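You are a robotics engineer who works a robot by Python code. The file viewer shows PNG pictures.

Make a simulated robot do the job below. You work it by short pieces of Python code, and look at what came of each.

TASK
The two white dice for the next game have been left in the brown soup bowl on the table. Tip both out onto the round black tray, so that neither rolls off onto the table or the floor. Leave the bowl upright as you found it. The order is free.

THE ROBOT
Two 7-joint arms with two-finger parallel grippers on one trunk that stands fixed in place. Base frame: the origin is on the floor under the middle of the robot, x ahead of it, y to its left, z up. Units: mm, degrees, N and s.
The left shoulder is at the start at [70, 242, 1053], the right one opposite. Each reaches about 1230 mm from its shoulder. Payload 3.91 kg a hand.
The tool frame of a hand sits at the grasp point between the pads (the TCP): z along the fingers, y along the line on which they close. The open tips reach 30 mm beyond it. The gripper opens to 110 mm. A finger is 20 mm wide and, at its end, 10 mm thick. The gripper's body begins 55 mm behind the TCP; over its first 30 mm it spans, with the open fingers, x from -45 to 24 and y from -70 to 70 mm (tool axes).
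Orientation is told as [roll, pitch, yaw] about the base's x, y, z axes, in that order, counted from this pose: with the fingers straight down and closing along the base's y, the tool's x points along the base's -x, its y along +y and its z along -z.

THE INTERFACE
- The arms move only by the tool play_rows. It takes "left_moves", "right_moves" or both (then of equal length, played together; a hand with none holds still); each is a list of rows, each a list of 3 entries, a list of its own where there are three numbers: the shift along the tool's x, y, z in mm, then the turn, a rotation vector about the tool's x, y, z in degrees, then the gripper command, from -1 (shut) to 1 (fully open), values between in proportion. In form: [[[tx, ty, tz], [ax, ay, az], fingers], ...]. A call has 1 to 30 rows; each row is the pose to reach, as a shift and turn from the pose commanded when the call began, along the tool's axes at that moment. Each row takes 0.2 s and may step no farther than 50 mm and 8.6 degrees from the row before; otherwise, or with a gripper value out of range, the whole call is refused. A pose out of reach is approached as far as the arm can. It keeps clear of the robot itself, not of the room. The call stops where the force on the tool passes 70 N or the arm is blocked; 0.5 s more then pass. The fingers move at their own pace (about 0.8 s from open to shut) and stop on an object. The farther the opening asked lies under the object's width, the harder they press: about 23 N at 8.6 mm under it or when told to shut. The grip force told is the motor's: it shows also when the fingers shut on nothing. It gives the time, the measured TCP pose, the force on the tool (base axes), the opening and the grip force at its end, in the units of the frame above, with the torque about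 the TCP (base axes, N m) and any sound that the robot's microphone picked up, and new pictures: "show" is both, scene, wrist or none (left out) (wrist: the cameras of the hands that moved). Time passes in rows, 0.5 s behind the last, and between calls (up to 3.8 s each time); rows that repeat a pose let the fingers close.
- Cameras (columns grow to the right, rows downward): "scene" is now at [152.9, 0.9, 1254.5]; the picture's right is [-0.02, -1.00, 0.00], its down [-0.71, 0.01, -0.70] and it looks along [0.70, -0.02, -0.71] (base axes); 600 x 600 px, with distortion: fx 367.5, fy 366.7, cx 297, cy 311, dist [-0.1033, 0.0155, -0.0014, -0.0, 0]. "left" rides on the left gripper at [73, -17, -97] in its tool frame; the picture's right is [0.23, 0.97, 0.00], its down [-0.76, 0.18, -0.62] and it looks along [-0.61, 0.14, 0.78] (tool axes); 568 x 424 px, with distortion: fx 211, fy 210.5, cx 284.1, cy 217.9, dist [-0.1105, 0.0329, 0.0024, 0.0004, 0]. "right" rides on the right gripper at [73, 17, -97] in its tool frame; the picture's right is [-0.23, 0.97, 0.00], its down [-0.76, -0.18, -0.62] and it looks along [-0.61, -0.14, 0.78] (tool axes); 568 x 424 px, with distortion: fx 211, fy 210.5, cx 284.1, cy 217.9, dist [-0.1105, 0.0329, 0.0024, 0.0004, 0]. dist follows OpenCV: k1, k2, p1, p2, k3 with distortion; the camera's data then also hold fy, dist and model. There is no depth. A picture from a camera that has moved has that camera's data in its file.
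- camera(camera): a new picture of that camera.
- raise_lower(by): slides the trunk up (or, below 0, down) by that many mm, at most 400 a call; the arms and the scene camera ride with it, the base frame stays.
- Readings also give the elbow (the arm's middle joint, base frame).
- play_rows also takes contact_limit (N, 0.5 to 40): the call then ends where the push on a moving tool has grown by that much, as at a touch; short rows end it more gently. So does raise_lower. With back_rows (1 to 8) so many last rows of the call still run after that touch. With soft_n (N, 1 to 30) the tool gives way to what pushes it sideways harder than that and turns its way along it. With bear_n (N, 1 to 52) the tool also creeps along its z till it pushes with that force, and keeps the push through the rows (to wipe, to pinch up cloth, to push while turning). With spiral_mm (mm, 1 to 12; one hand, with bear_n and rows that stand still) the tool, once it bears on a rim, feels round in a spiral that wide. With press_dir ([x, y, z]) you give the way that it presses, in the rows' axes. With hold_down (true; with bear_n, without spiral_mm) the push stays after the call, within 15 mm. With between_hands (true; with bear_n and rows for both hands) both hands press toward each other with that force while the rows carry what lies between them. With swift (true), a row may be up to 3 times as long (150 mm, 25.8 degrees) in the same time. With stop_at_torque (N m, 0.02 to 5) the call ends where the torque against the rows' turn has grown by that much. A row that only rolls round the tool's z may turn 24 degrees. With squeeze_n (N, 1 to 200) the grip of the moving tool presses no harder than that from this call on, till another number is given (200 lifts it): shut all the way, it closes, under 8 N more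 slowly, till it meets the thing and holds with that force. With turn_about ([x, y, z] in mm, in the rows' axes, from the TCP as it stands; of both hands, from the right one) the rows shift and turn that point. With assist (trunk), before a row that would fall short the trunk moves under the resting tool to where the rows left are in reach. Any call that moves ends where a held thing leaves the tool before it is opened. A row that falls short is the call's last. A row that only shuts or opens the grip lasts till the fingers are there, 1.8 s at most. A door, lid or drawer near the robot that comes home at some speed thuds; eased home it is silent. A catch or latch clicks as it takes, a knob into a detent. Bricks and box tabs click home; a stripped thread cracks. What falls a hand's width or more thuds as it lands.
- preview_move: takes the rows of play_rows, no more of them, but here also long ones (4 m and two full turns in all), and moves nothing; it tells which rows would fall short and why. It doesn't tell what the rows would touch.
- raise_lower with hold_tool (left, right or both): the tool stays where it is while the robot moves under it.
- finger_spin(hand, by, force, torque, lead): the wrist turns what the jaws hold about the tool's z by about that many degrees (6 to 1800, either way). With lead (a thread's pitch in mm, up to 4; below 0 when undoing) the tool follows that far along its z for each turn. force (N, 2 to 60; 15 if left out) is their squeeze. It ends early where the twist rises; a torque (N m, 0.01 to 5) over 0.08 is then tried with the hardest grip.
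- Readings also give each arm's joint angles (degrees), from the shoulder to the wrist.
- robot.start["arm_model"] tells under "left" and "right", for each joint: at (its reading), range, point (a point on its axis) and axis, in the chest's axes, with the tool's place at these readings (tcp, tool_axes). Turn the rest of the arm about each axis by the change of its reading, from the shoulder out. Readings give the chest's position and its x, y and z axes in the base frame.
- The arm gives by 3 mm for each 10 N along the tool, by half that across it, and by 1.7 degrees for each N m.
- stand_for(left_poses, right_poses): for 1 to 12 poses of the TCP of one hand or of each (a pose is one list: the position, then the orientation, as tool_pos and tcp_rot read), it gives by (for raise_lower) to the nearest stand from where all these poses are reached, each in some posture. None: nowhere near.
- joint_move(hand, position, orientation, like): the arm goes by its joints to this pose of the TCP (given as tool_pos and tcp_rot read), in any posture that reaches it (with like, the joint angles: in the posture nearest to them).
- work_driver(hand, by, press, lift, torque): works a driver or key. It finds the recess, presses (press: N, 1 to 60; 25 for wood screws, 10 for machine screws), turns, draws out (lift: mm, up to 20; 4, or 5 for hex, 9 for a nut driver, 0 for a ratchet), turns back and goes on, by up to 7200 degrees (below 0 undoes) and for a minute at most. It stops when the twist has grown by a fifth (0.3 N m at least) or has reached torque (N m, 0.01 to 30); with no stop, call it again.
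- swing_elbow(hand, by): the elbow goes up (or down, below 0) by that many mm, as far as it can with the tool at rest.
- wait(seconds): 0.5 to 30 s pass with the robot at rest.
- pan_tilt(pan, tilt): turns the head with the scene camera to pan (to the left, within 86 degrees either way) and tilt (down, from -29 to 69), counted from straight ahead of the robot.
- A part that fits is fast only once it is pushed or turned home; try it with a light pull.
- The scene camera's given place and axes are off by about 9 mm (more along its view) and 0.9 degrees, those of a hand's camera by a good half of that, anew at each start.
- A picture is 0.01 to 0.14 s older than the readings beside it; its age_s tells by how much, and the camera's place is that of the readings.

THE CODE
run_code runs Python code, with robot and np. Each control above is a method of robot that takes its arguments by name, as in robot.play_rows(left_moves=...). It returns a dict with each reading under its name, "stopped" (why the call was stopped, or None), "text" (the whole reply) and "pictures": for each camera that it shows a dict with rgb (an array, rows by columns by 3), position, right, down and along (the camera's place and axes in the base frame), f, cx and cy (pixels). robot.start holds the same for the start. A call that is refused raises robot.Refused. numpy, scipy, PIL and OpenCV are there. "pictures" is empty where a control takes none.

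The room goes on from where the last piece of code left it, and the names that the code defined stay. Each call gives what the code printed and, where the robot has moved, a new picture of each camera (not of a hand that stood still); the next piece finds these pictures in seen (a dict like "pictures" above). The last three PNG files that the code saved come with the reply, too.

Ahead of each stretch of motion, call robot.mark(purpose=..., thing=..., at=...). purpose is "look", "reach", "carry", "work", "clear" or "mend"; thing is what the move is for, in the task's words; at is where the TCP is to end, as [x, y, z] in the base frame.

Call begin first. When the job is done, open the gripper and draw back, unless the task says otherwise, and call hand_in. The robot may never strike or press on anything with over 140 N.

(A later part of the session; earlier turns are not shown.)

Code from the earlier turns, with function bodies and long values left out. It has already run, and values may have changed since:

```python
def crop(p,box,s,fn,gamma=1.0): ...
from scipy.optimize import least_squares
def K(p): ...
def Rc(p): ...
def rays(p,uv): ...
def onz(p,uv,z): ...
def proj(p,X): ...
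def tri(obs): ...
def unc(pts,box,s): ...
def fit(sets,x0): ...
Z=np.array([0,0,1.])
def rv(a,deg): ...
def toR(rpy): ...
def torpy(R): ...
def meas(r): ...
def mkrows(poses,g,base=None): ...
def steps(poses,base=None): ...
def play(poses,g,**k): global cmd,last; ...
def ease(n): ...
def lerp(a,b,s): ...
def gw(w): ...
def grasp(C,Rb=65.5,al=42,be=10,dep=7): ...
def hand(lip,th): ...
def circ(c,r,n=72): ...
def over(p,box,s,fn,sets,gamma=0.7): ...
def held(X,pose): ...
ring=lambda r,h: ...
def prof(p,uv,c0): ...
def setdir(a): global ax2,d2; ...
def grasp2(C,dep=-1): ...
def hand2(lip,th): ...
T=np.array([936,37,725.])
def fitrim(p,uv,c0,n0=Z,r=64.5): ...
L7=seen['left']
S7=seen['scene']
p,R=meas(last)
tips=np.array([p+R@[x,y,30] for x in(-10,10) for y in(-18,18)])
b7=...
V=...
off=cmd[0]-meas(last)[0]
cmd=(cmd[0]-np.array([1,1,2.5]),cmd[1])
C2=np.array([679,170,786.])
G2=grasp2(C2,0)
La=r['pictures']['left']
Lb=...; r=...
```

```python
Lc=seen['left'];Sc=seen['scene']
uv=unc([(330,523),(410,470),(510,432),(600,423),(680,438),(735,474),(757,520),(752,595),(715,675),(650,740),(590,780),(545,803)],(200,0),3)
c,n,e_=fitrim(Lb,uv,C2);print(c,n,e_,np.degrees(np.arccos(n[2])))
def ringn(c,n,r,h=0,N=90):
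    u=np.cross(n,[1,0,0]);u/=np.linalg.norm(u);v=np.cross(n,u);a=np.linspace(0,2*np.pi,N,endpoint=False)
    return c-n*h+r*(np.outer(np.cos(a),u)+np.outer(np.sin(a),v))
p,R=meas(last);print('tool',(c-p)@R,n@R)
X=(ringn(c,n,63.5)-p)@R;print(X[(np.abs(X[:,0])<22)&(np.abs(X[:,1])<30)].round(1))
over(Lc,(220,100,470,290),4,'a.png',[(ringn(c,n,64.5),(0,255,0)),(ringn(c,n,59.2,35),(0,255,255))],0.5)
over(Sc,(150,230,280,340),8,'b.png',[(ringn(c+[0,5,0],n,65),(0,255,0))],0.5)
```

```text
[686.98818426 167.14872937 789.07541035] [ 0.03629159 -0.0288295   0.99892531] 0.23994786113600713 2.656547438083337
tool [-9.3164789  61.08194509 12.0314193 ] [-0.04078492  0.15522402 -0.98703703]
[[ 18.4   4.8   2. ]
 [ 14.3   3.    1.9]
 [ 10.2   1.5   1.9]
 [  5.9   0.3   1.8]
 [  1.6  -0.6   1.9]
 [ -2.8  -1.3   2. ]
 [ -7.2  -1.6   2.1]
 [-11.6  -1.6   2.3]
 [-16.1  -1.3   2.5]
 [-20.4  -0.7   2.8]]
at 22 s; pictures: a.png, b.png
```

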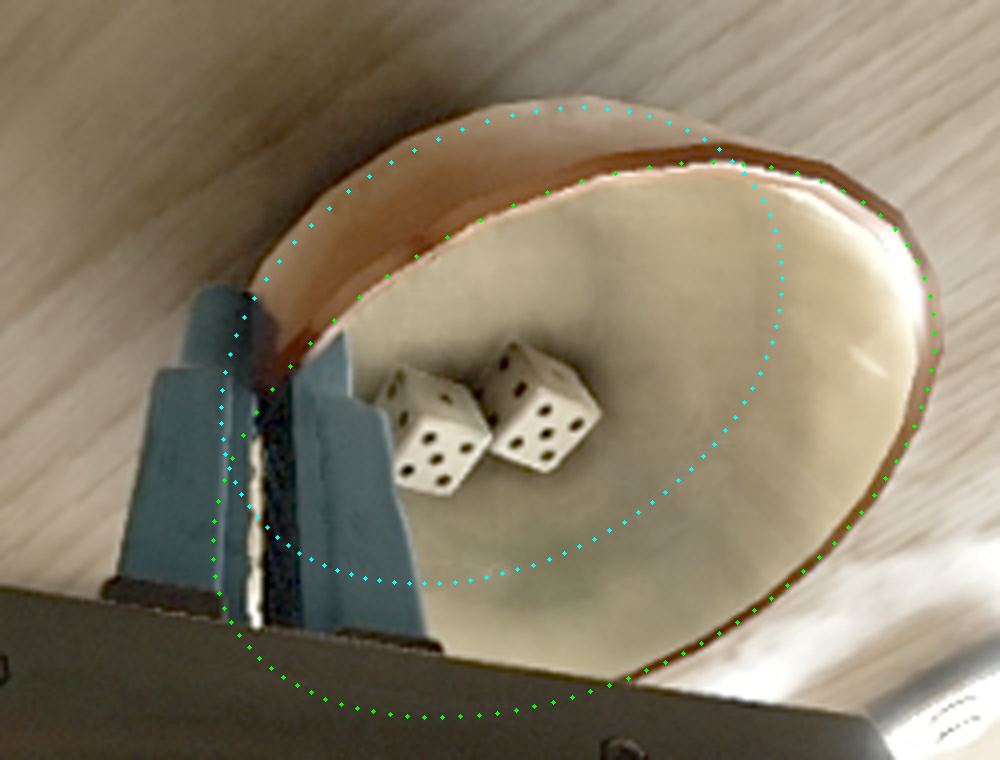

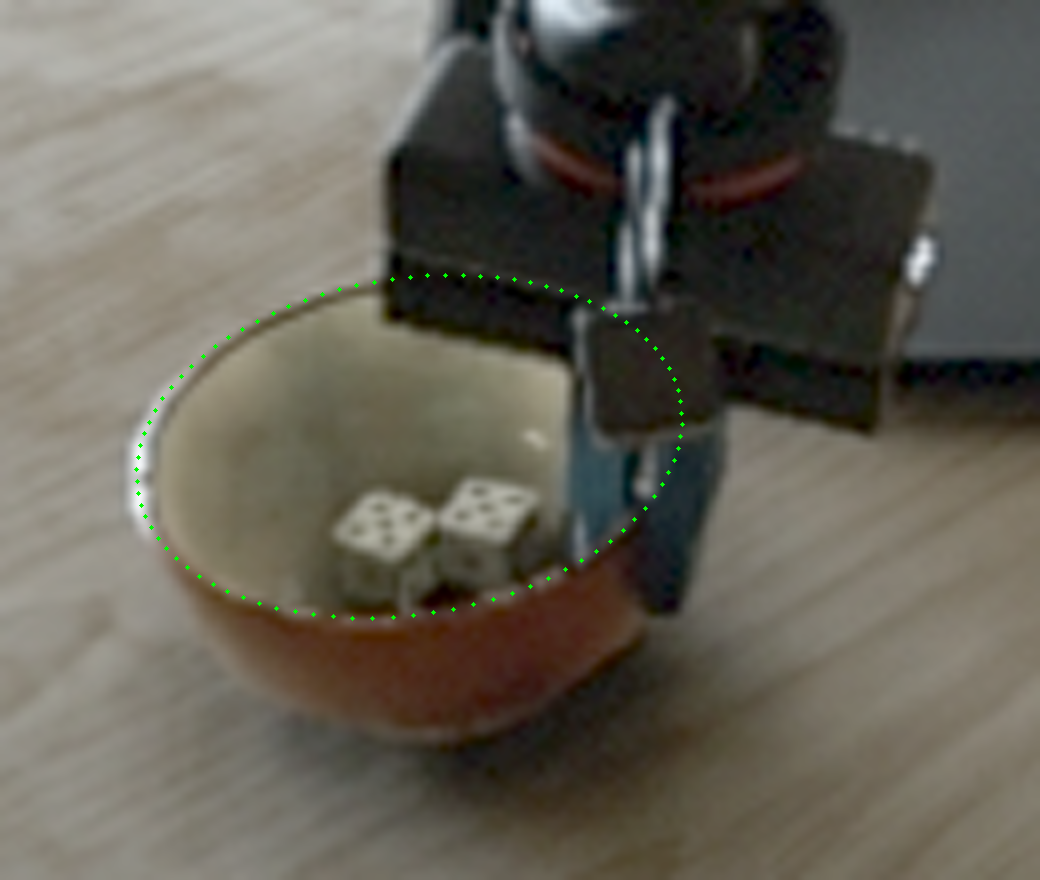

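```python
Gm=meas(last);Gc=cmd
cT=(c-Gm[0])@Gm[1];nT=n@Gm[1]
robot.mark(purpose="carry",thing="brown soup bowl",at=[925,30,885])
a0=cmd
r=play([(a0[0]+Z*60*s+np.array([10,0,0])*s*s,a0[1]) for s in ease(7)],-1,show='wrist')
Ld=r['pictures']['left'];p,R=meas(r)
over(Ld,(220,100,470,290),4,'a.png',[(ringn(p+R@cT,R@nT,64.5),(0,255,0))],0.5)
```

```text
t: 23.6
left_tool_pos: [678.4, 107.7, 849.9]
left_tcp_rot: [10.3, -0.1, -10.1]
left_wrist_force: [-0.2, -0.2, -3.1]
left_torque: [-0.18, 0.08, 0.01]
left_width: 4.0
left_finger_force: 23.3
left_joint angles: [101.1, 37.7, -103.9, 116.2, 90.1, -89.2, 67.4]
left_elbow: [515.7, 543.5, 1129.9]
right_tool_pos: [871.7, -127.0, 1004.8]
right_tcp_rot: [-0.1, 0.1, 0.0]
right_wrist_force: [0.5, 0.1, 0.0]
right_torque: [0.02, 0.01, 0.0]
right_width: 110.1
right_finger_force: 0.1
right_joint angles: [88.5, 31.0, -71.0, 86.1, -93.2, 107.8, -125.7]
right_elbow: [549.0, -490.1, 1049.2]
left joints allow a turn about the tool's z of: [230.0, -100.0]
trunk travel left (down, up): [-498.0, 442.0]
chest position: [11.5, 0.5, 1051.7]
chest axes: [[0.9999, 0.0, -0.0112], [0.0, 1.0, -0.0002], [0.0112, 0.0002, 0.9999]]
head pan, tilt: [-1.2, 44.9]
cmd [678.1 108.  846. ] [ 10.3   0.  -10. ]
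at 24 s; pictures: scene, left, a.png
```

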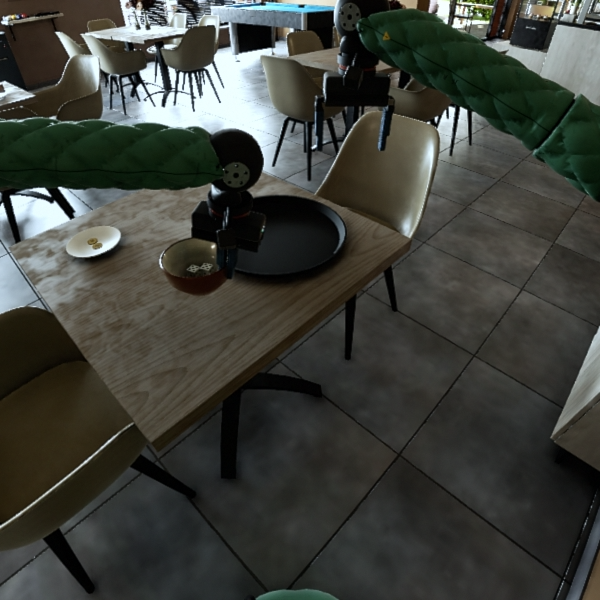

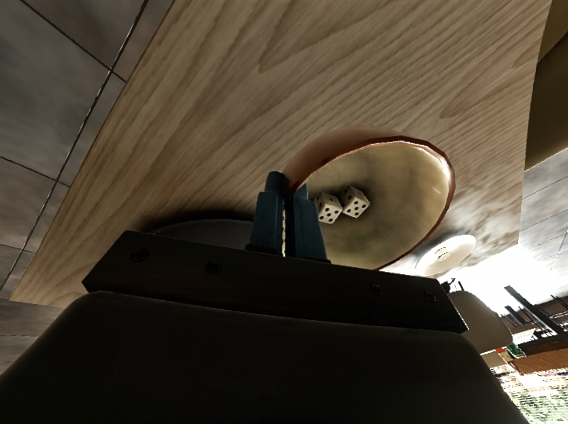

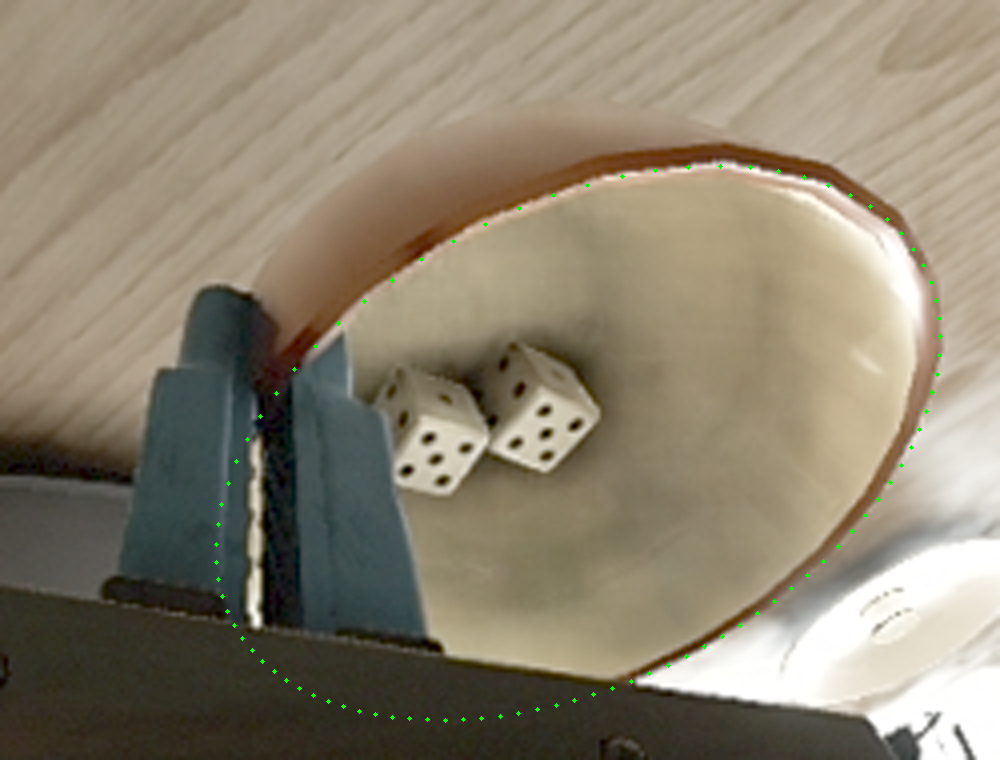

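```python
cmd=(cmd[0]+[0,0,4],cmd[1])
Rl=Gc[1]
lipV=Rl@cT+d2*66+Z*1.5
def hand3(lip,th):
    Q=rv(ax2,th);return np.array(lip,float)-Q@lipV,Q@Rl
def bowlpts(pose):
    p,R=pose;return np.concatenate([ringn(p+R@cT,R@nT,r_,h_) for r_,h_ in((66,0),(59.5,35),(34,66))])
def low(pose): return bowlpts(pose)[:,2].min()
from scipy.interpolate import PchipInterpolator as PC
l0=cmd[0]+lipV;print(l0)
ks=[0,0.3,0.6,0.82,1]
kp=np.array([[*l0,0],[815,175,838,20],[915,115,803,44],[938,65,770,65],[936,35,754,80]])
f=PC(ks,kp)
ps=[hand3(f(s)[:3],f(s)[3]) for s in ease(22)]
print(steps(ps).max(0))
for q in ps:
    B=bowlpts(q);rr=np.linalg.norm(B[:,:2]-T[:2],axis=1)
    print(q[0].round(0),round(low(q)),round(rr.max()))
pv=robot.preview_move(left_moves=mkrows(ps+[hand3([935,28,749],100),hand3([935,28,749],115)],-1))['text'];print(pv)
if pv.startswith('every'):
    robot.mark(purpose="carry",thing="brown soup bowl",at=ps[-1][0].tolist())
    r=play(ps,-1)
```

```text
[709.50528564 232.63978996 850.58405365]
[28.3  6.3]
[680. 107. 851.] 782 335
[686. 104. 853.] 783 328
[696.  99. 856.] 784 317
[709.  92. 860.] 785 302
[725.  84. 865.] 786 284
[743.  76. 870.] 786 264
[763.  67. 876.] 786 242
[785.  58. 881.] 786 218
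[810.  49. 886.] 785 192
[837.  41. 889.] 783 163
[862.  34. 891.] 780 136
[883.  28. 891.] 777 114
[896.  23. 892.] 775 98
[907.  18. 890.] 771 84
[915.  14. 888.] 765 74
[919.  13. 886.] 761 76
[921.  12. 885.] 758 80
[922.  12. 883.] 756 83
[923.  13. 882.] 755 86
[923.  13. 881.] 754 87
[923.  14. 880.] 754 88
[923.  14. 880.] 754 88
every row is in reach
t: 28.3
left_tool_pos: [922.1, 13.2, 880.6]
left_tcp_rot: [-69.5, -0.1, -10.2]
left_wrist_force: [0.7, 1.2, -3.9]
left_torque: [0.05, -0.03, 0.0]
left_width: 4.0
left_finger_force: 22.8
left_joint angles: [71.3, 29.3, -67.7, 73.3, 134.0, -65.5, 17.7]
left_elbow: [537.2, 475.9, 910.9]
right_tool_pos: [871.6, -127.2, 1004.8]
right_tcp_rot: [-0.1, 0.1, 0.0]
right_wrist_force: [0.2, -1.0, -1.2]
right_torque: [-0.01, -0.03, -0.03]
right_width: 110.1
right_finger_force: 0.1
right_joint angles: [88.4, 31.0, -70.7, 86.2, -93.3, 108.1, -125.6]
right_elbow: [554.0, -490.8, 1049.0]
left joints allow a turn about the tool's z of: [200.0, -170.0]
trunk travel left (down, up): [-498.0, 442.0]
chest position: [14.3, -0.8, 1051.7]
chest axes: [[0.9999, 0.0, -0.0121], [0.0, 1.0, -0.0001], [0.0121, 0.0001, 0.9999]]
head pan, tilt: [-1.2, 44.9]
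cmd [922.9  14.1 880.2] [-69.7   0.  -10. ]
at 28 s; pictures: scene, left
```

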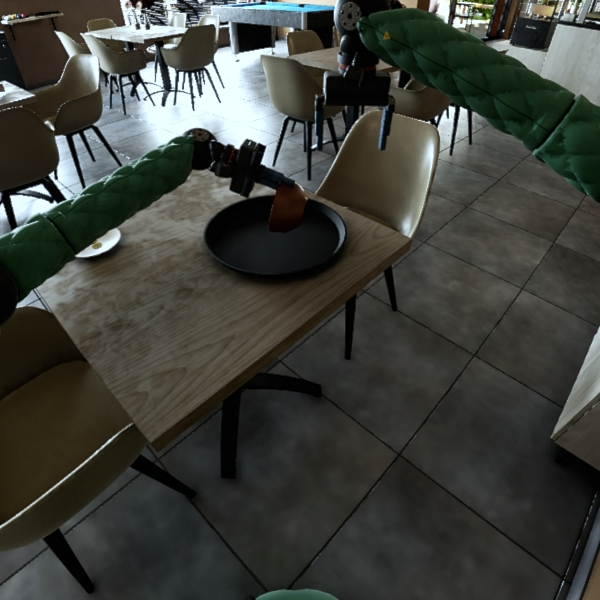

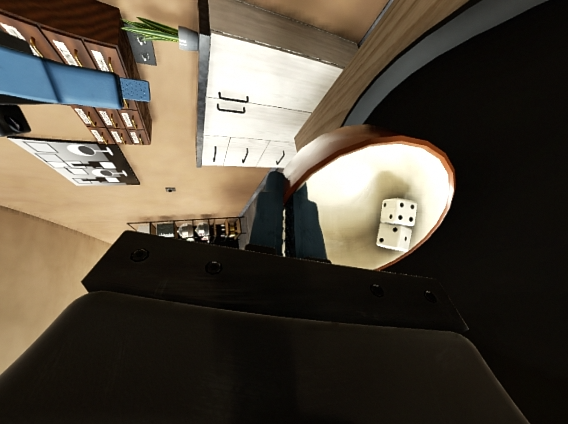

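```python
la,lb=np.array([936,35,754.]),np.array([935,26,748.])
ps=[hand3(la+(lb-la)*s,80+26*s) for s in ease(13)]
robot.mark(purpose="work",thing="two white dice",at=ps[-1][0].tolist())
r=play(ps,-1,contact_limit=8)
crop(seen['scene'],(170,140,370,300),5,'a.png',0.6)
```

```text
t: 31.9
left_tool_pos: [931.4, 62.4, 873.1]
left_tcp_rot: [-95.7, -0.2, -10.2]
left_wrist_force: [-1.0, 0.5, -3.3]
left_torque: [0.17, -0.01, 0.01]
left_width: 4.0
left_finger_force: 23.4
left_joint angles: [55.4, 24.2, -44.0, 67.9, 141.4, -73.3, 9.8]
left_elbow: [500.9, 443.0, 788.1]
right_tool_pos: [871.8, -127.2, 1004.7]
right_tcp_rot: [-0.1, 0.1, 0.0]
right_wrist_force: [1.0, 0.5, 0.6]
right_torque: [0.03, -0.01, 0.02]
right_width: 110.1
right_finger_force: 0.1
right_joint angles: [88.3, 31.0, -70.7, 86.2, -93.3, 108.0, -125.7]
right_elbow: [553.2, -490.3, 1052.2]
left joints allow a turn about the tool's z of: [190.0, -170.0]
trunk travel left (down, up): [-498.0, 442.0]
chest position: [14.1, -0.9, 1051.9]
chest axes: [[0.9999, 0.0, -0.012], [0.0, 1.0, 0.0], [0.012, 0.0, 0.9999]]
head pan, tilt: [-1.2, 44.9]
cmd [931.9  61.9 871.4] [-95.7   0.  -10. ]
at 32 s; pictures: scene, left, a.png
```

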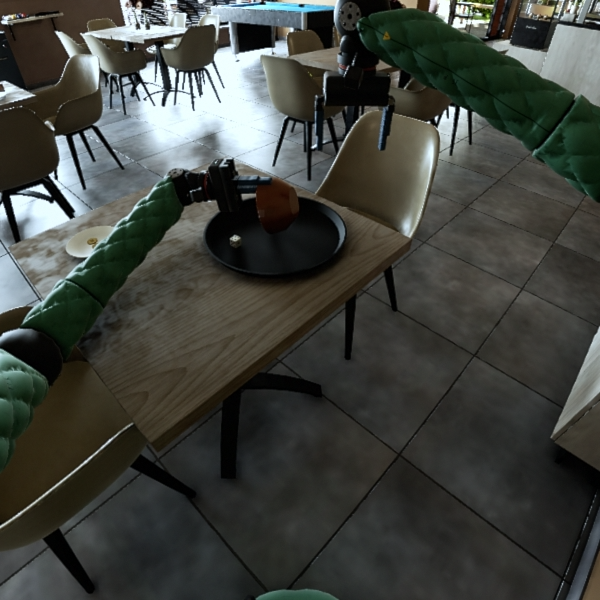

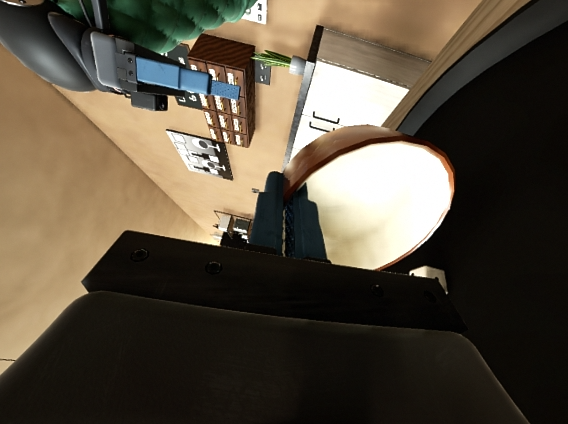

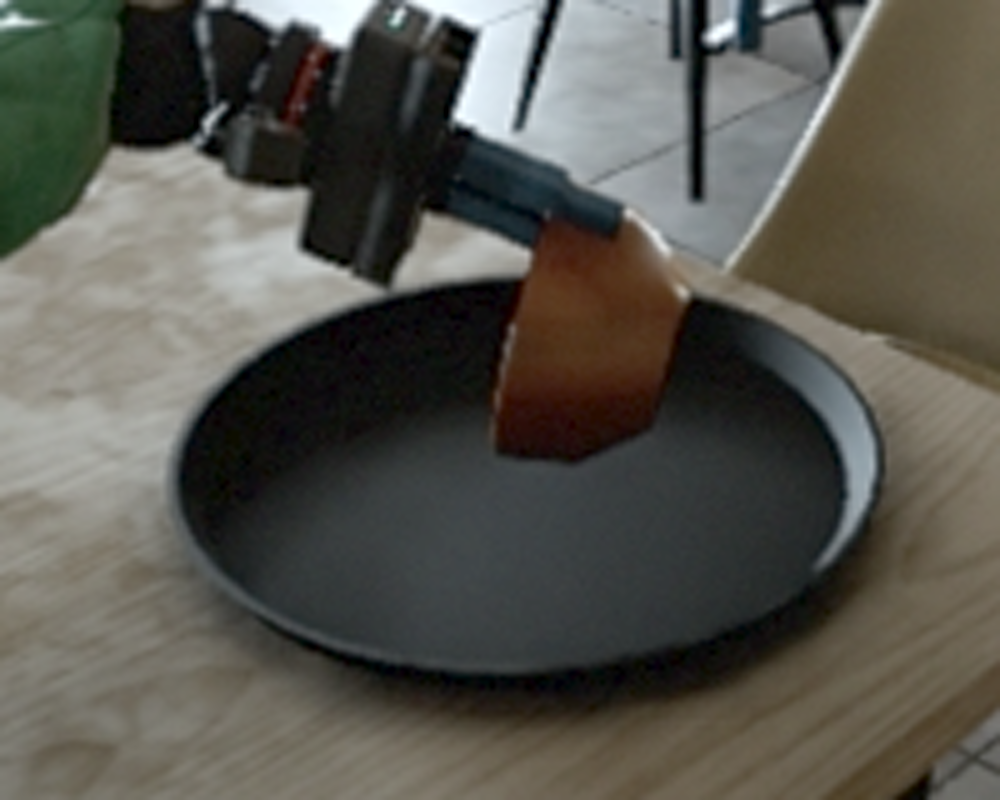

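```python
S8=seen['scene'];L8=seen['left']
R8=robot.camera(camera='right')['pictures']['right']
crop(S8,(170,140,370,300),5,'a.png',0.6)
crop(R8,(260,0,568,260),3.5,'b.png',0.6)
crop(S8,(0,200,220,420),4,'c.png',0.6)
print(onz(S8,[(235,241)],734),onz(L8,[(428,276)],740))
```

```text
[[907.85508003 134.60651685 734.        ]] [[966.38462394  40.38112495 740.        ]]
at 32 s; pictures: a.png, b.png, c.png
```

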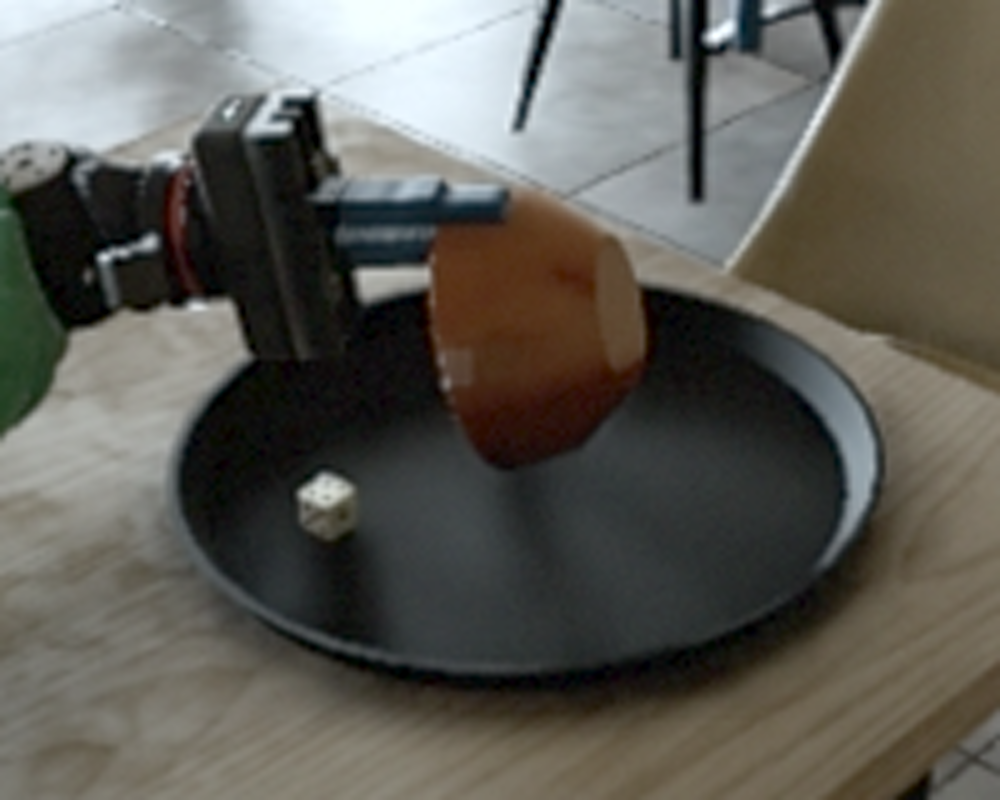

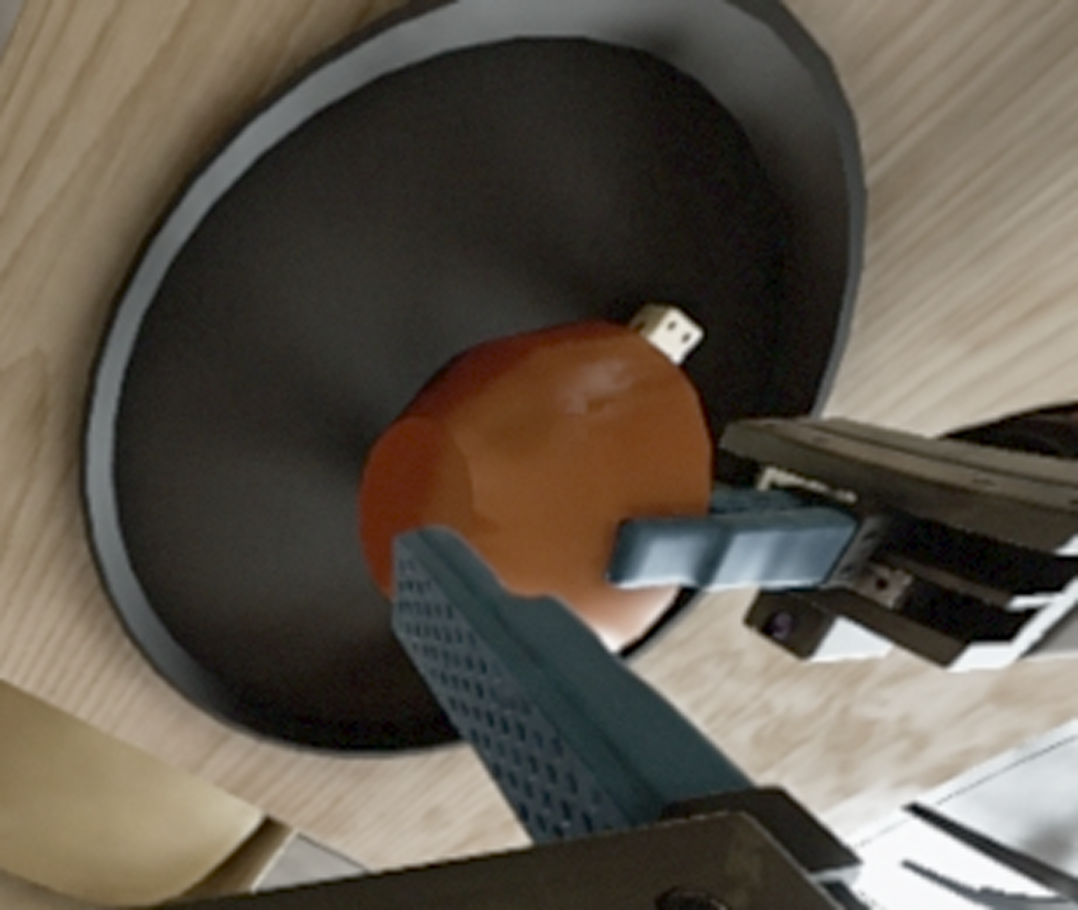

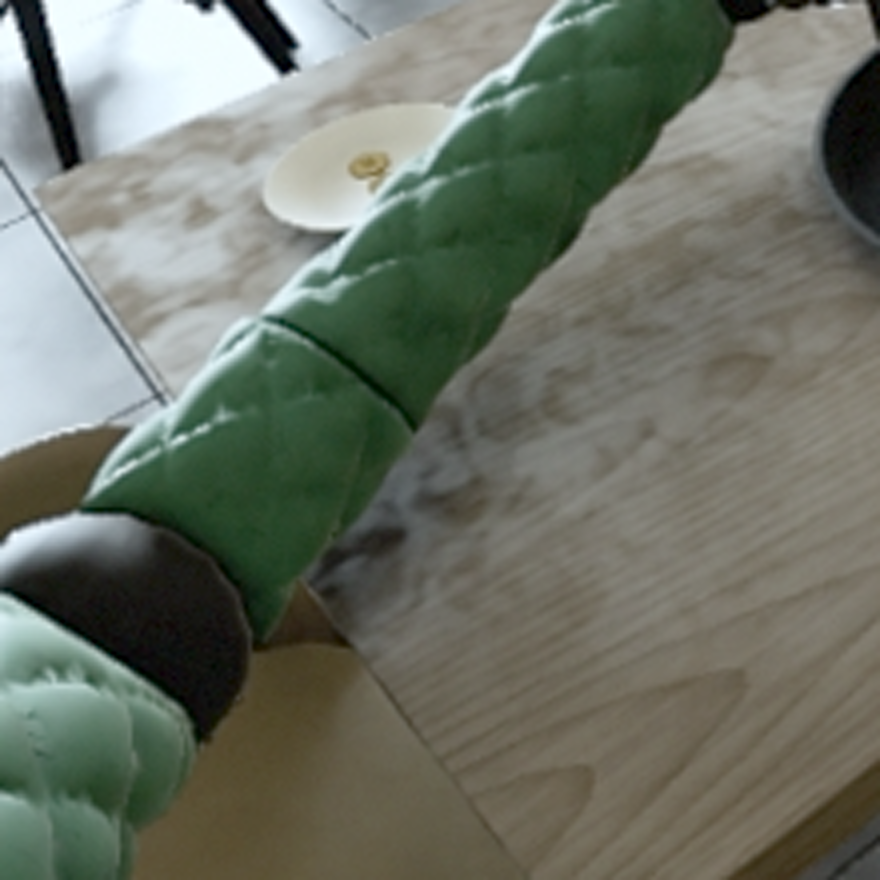

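```python
f=PC([0,0.3,1],np.array([[935,26,748,106],[935,40,780,95],[925,115,810,48]],float))
ss=0.75*ease(11)+0.25*np.arange(1,12)/11
ps=[hand3(f(s)[:3],f(s)[3]) for s in ss]
print(steps(ps).max(0),[q[0].round(0).tolist() for q in ps])
pv=robot.preview_move(left_moves=mkrows(ps,-1))['text'];print(pv)
robot.mark(purpose="carry",thing="brown soup bowl",at=[668,124,790])
if pv.startswith('every') and steps(ps)[:,1].max()<8.6: r=play(ps,-1)
```

```text
[12.3  8.1] [[931.0, 61.0, 877.0], [931.0, 59.0, 887.0], [929.0, 55.0, 899.0], [927.0, 51.0, 909.0], [925.0, 47.0, 917.0], [921.0, 42.0, 923.0], [916.0, 38.0, 925.0], [911.0, 34.0, 922.0], [906.0, 32.0, 917.0], [903.0, 32.0, 910.0], [901.0, 32.0, 905.0]]
every row is in reach
t: 34.7
left_tool_pos: [900.7, 31.1, 906.4]
left_tcp_rot: [-38.1, -0.2, -10.1]
left_wrist_force: [0.6, -0.6, -2.9]
left_torque: [-0.05, 0.03, 0.02]
left_width: 4.0
left_finger_force: 23.1
left_joint angles: [78.9, 30.0, -70.4, 80.2, 107.5, -77.9, 36.9]
left_elbow: [550.6, 479.4, 973.5]
right_tool_pos: [871.8, -127.3, 1004.7]
right_tcp_rot: [-0.1, 0.1, 0.0]
right_wrist_force: [0.5, -0.7, 0.0]
right_torque: [-0.02, -0.01, 0.02]
right_width: 110.1
right_finger_force: 0.1
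right_joint angles: [88.3, 31.0, -70.7, 86.2, -93.3, 108.0, -125.6]
right_elbow: [553.2, -490.3, 1052.2]
left joints allow a turn about the tool's z of: [210.0, -140.0]
trunk travel left (down, up): [-498.0, 442.0]
chest position: [12.7, -0.5, 1051.1]
chest axes: [[0.9999, 0.0, -0.0122], [0.0, 1.0, 0.0], [0.0122, 0.0, 0.9999]]
head pan, tilt: [-1.2, 44.9]
cmd [900.8  31.7 904.9] [-37.7   0.  -10. ]
at 35 s; pictures: scene, left
```

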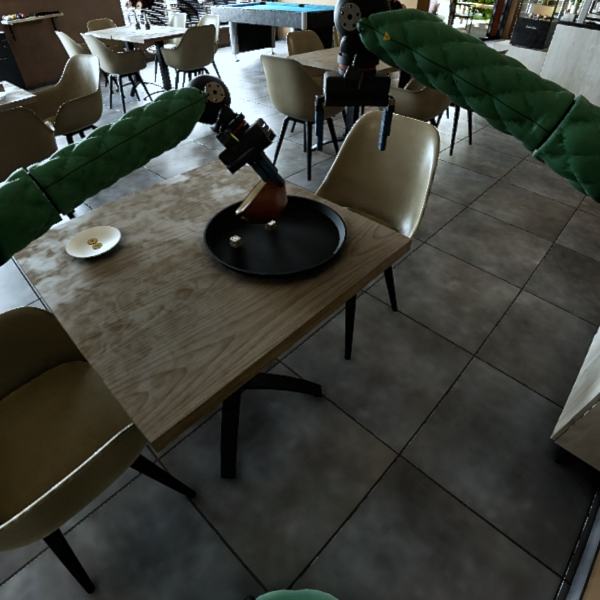

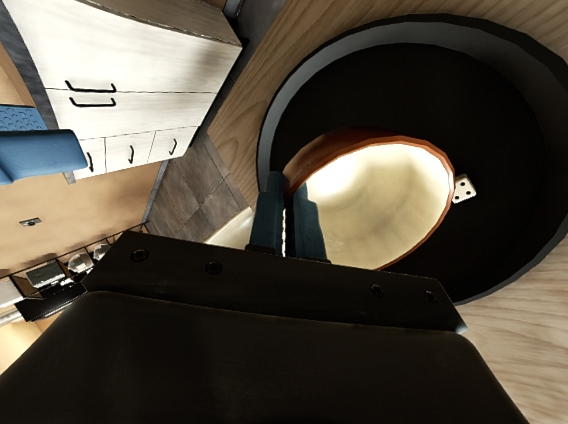

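```python
nb=Rl@nT;Q=rv(np.cross(nb,Z),np.degrees(np.arccos(nb[2])))
Rf=rv(Z,7)@Q@Rl
F=(np.array([684.5,184,786.])-Rf@cT,Rf)
H=(F[0]+Z*10,Rf)
a0=cmd;b0=a0[0];b1_=b0+[-110,45,-15];b2=H[0]+[0,0,85];b3=H[0]
ps=[]
for s in ease(17):
    t=min(1,s/0.85);w=1-(1-t)**1.5
    ps.append(((1-s)**3*b0+3*s*(1-s)**2*b1_+3*s*s*(1-s)*b2+s**3*b3,lerp(a0,H,w)[1]))
rim=circ([936,37,751],177,200)
print(steps(ps).max(0),[round(np.linalg.norm(bowlpts(q)[:,None]-rim[None],axis=2).min()) for q in ps],[round(low(q)) for q in ps])
pv=robot.preview_move(left_moves=mkrows(ps,-1))['text'];print(pv)
robot.mark(purpose="carry",thing="brown soup bowl",at=F[0].tolist())
if pv.startswith('every'):
    r=play(ps,-1)
    if r['stopped'] is None:
        dz=meas(r)[0][2]-F[0][2]+2.5
        a0=cmd
        r=play([(a0[0]-Z*dz*i/7,Rf) for i in range(1,8)],-1,contact_limit=3)
```

```text
[27.8  5.5] [107, 100, 87, 72, 60, 45, 39, 42, 46, 51, 60, 66, 63, 60, 58, 56, 56] [788, 787, 787, 787, 788, 789, 790, 791, 790, 787, 781, 772, 761, 749, 739, 733, 730]
every row is in reach
t: 39.3
left_tool_pos: [672.0, 122.0, 798.5]
left_tcp_rot: [9.0, -2.5, -3.2]
left_wrist_force: [-0.7, -0.8, -2.4]
left_torque: [-0.18, 0.04, -0.03]
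left_width: 4.0
left_finger_force: 22.9
left_joint angles: [86.1, 41.0, -92.2, 117.6, 79.7, -95.0, 73.6]
left_elbow: [499.9, 569.2, 1022.9]
right_tool_pos: [871.8, -126.9, 1004.7]
right_tcp_rot: [-0.1, 0.1, 0.0]
right_wrist_force: [0.5, 0.5, 0.9]
right_torque: [-0.01, -0.01, -0.03]
right_width: 110.1
right_finger_force: 0.1
right_joint angles: [88.3, 30.9, -70.7, 86.0, -93.4, 108.0, -125.8]
right_elbow: [548.8, -488.1, 1049.9]
left joints allow a turn about the tool's z of: [240.0, -100.0]
trunk travel left (down, up): [-498.0, 442.0]
chest position: [12.1, 0.8, 1053.4]
chest axes: [[0.9999, 0.0, -0.0111], [0.0, 1.0, -0.0003], [0.0111, 0.0003, 0.9999]]
head pan, tilt: [-1.2, 44.9]
cmd [671.9 122.4 798. ] [ 8.9 -2.3 -3. ]
t: 41.1
left_tool_pos: [672.6, 122.4, 790.5]
left_tcp_rot: [9.2, -2.4, -3.2]
left_wrist_force: [-0.4, -0.8, -0.8]
left_torque: [-0.11, 0.12, 0.02]
left_width: 4.0
left_finger_force: 22.9
left_joint angles: [85.5, 40.9, -92.4, 117.4, 79.1, -94.8, 73.8]
left_elbow: [500.6, 569.2, 1015.9]
right_tool_pos: [871.8, -126.9, 1004.7]
right_tcp_rot: [-0.1, 0.1, 0.0]
right_wrist_force: [0.5, -0.2, -0.3]
right_torque: [0.01, 0.0, 0.01]
right_width: 110.1
right_finger_force: 0.0
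right_joint angles: [88.3, 30.9, -70.7, 86.0, -93.4, 108.0, -125.8]
right_elbow: [548.8, -488.1, 1049.9]
left joints allow a turn about the tool's z of: [240.0, -100.0]
trunk travel left (down, up): [-497.0, 443.0]
chest position: [11.9, 0.8, 1053.4]
chest axes: [[0.9999, 0.0, -0.011], [0.0, 1.0, -0.0003], [0.011, 0.0003, 0.9999]]
head pan, tilt: [-1.2, 44.9]
stopped in row 7 (left hand): the force on the tool changed by as much as was asked; the commanded pose now lies on the row's line, as far along as the tool got
cmd [672.6 122.4 790.5] [ 9.2 -2.4 -3.2]
at 41 s; pictures: scene, left
```

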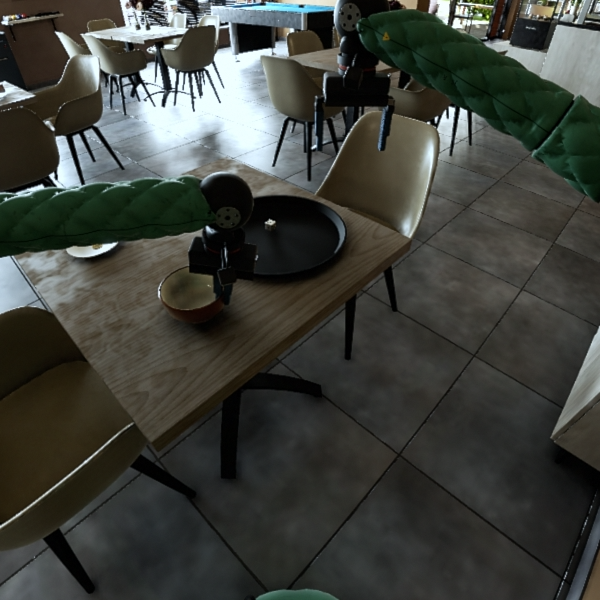

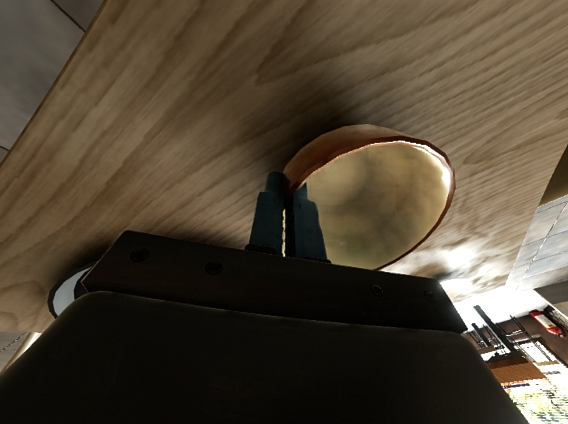

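```python
a0=cmd;b0=a0[0];b1_=b0-a0[1][:,2]*130;b2=b0+np.array([-60,70,200])
ps=[a0];gs=[gw(44)]
for s in ease(12):
    p=(1-s)**2*b0+2*s*(1-s)*b1_+s*s*b2
    ps.append((p,a0[1]));gs.append(gw(44+66*np.clip((p[2]-b0[2]-50)/110,0,1)))
pv=robot.preview_move(left_moves=mkrows(ps,gs))['text'];print(pv,steps(ps).max(0))
robot.mark(purpose="clear",thing="brown soup bowl",at=b2.tolist())
if pv.startswith('every'):
    r=play(ps,gs,show='both')
    crop(r['pictures']['scene'],(140,180,370,340),5,'a.png',0.6)
    crop(robot.camera(camera='right')['pictures']['right'],(260,0,568,260),3.5,'b.png',0.6)
```

```text
every row is in reach [27.4  0. ]
t: 45.2
left_tool_pos: [609.9, 193.9, 989.2]
left_tcp_rot: [8.8, -2.5, -3.3]
left_wrist_force: [0.5, -0.5, 0.2]
left_torque: [0.0, 0.01, 0.0]
left_width: 108.8
left_finger_force: 0.1
left_joint angles: [101.1, 50.5, -86.5, 125.8, 97.2, -103.2, 72.2]
left_elbow: [433.7, 638.0, 1126.1]
right_tool_pos: [870.3, -126.3, 1004.0]
right_tcp_rot: [-0.1, 0.1, 0.0]
right_wrist_force: [0.6, 0.6, -0.7]
right_torque: [-0.01, 0.0, 0.02]
right_width: 110.1
right_finger_force: 0.2
right_joint angles: [88.3, 30.9, -70.8, 85.9, -93.4, 108.0, -125.8]
right_elbow: [548.8, -488.1, 1049.9]
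left joints allow a turn about the tool's z of: [240.0, -100.0]
trunk travel left (down, up): [-497.0, 443.0]
chest position: [11.0, 0.0, 1052.2]
chest axes: [[0.9999, 0.0001, -0.0102], [-0.0001, 1.0, -0.0009], [0.0102, 0.0009, 0.9999]]
head pan, tilt: [-1.2, 44.9]
cmd [612.6 192.4 990.5] [ 9.2 -2.4 -3.2]
at 45 s; pictures: scene, left, a.png, b.png
```

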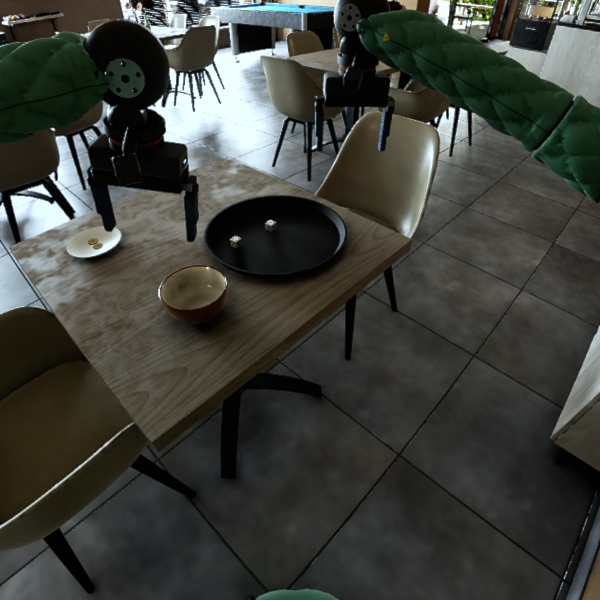

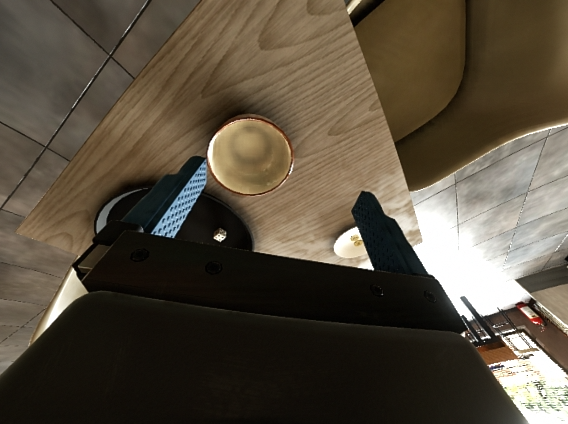

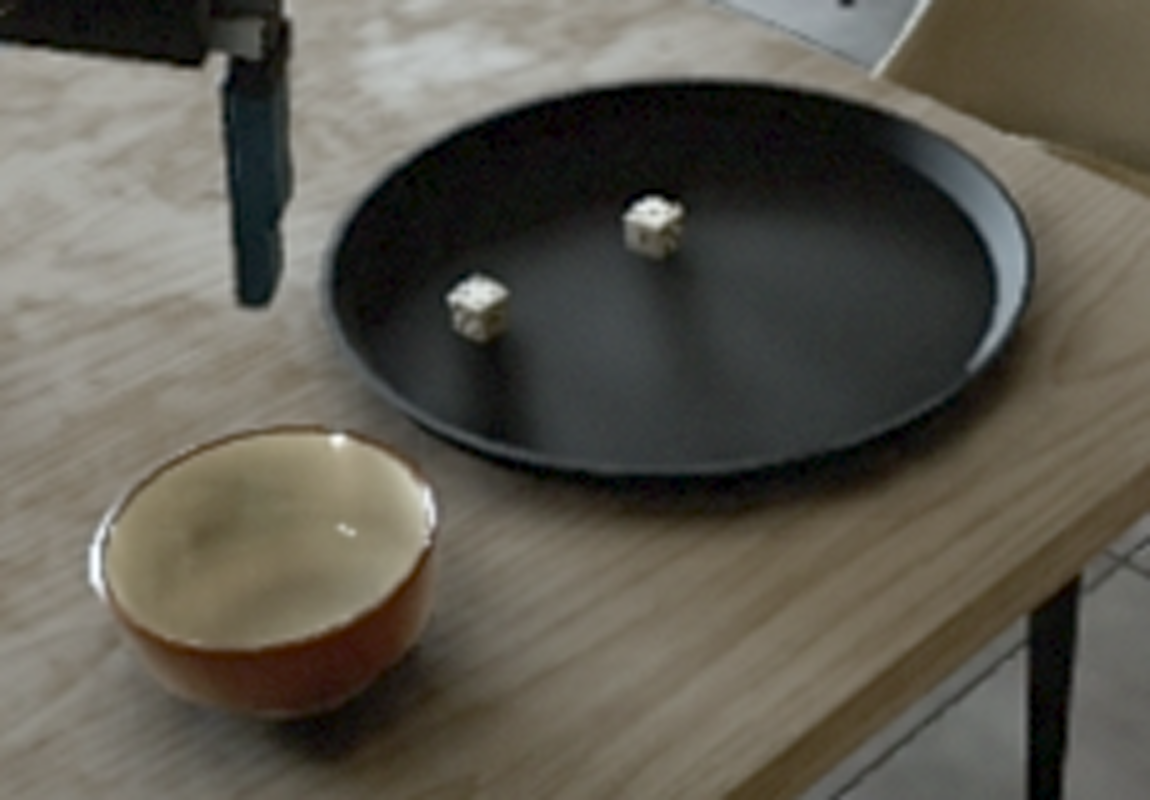

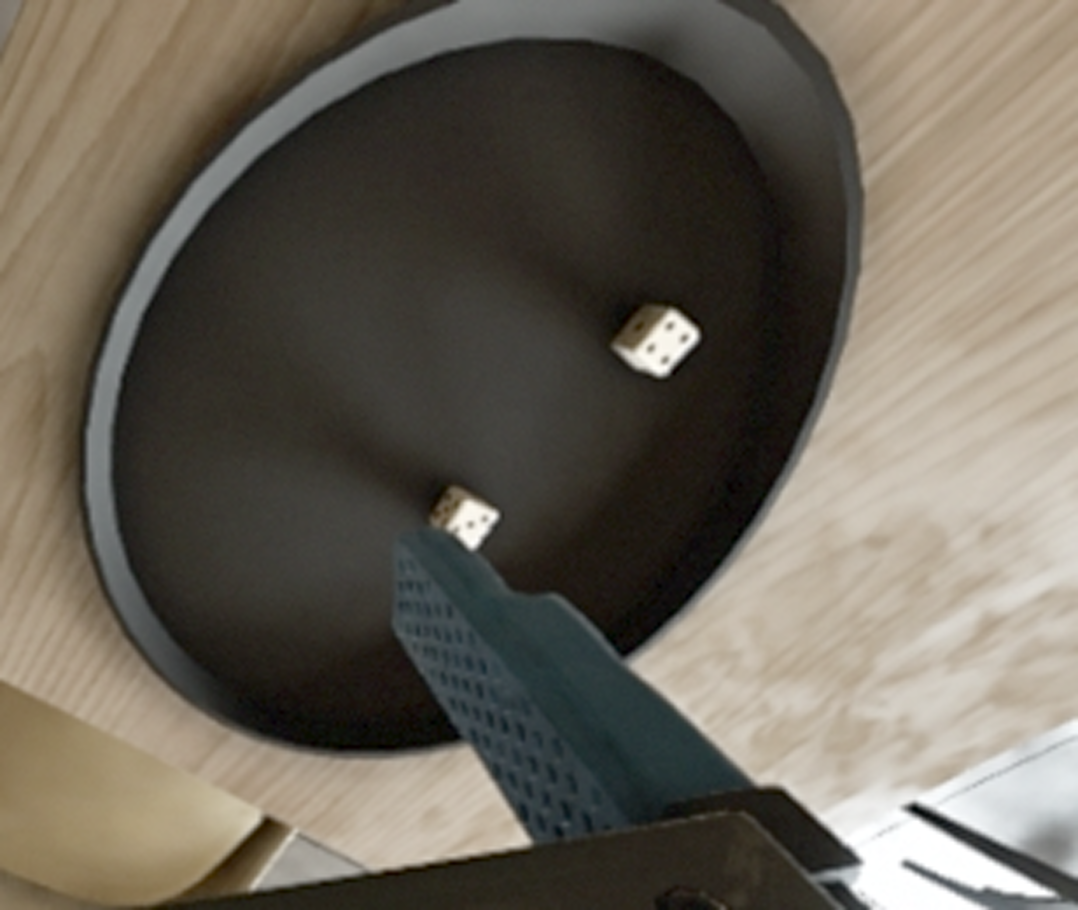

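Request:
hand_in()

```text
Handed in.
```

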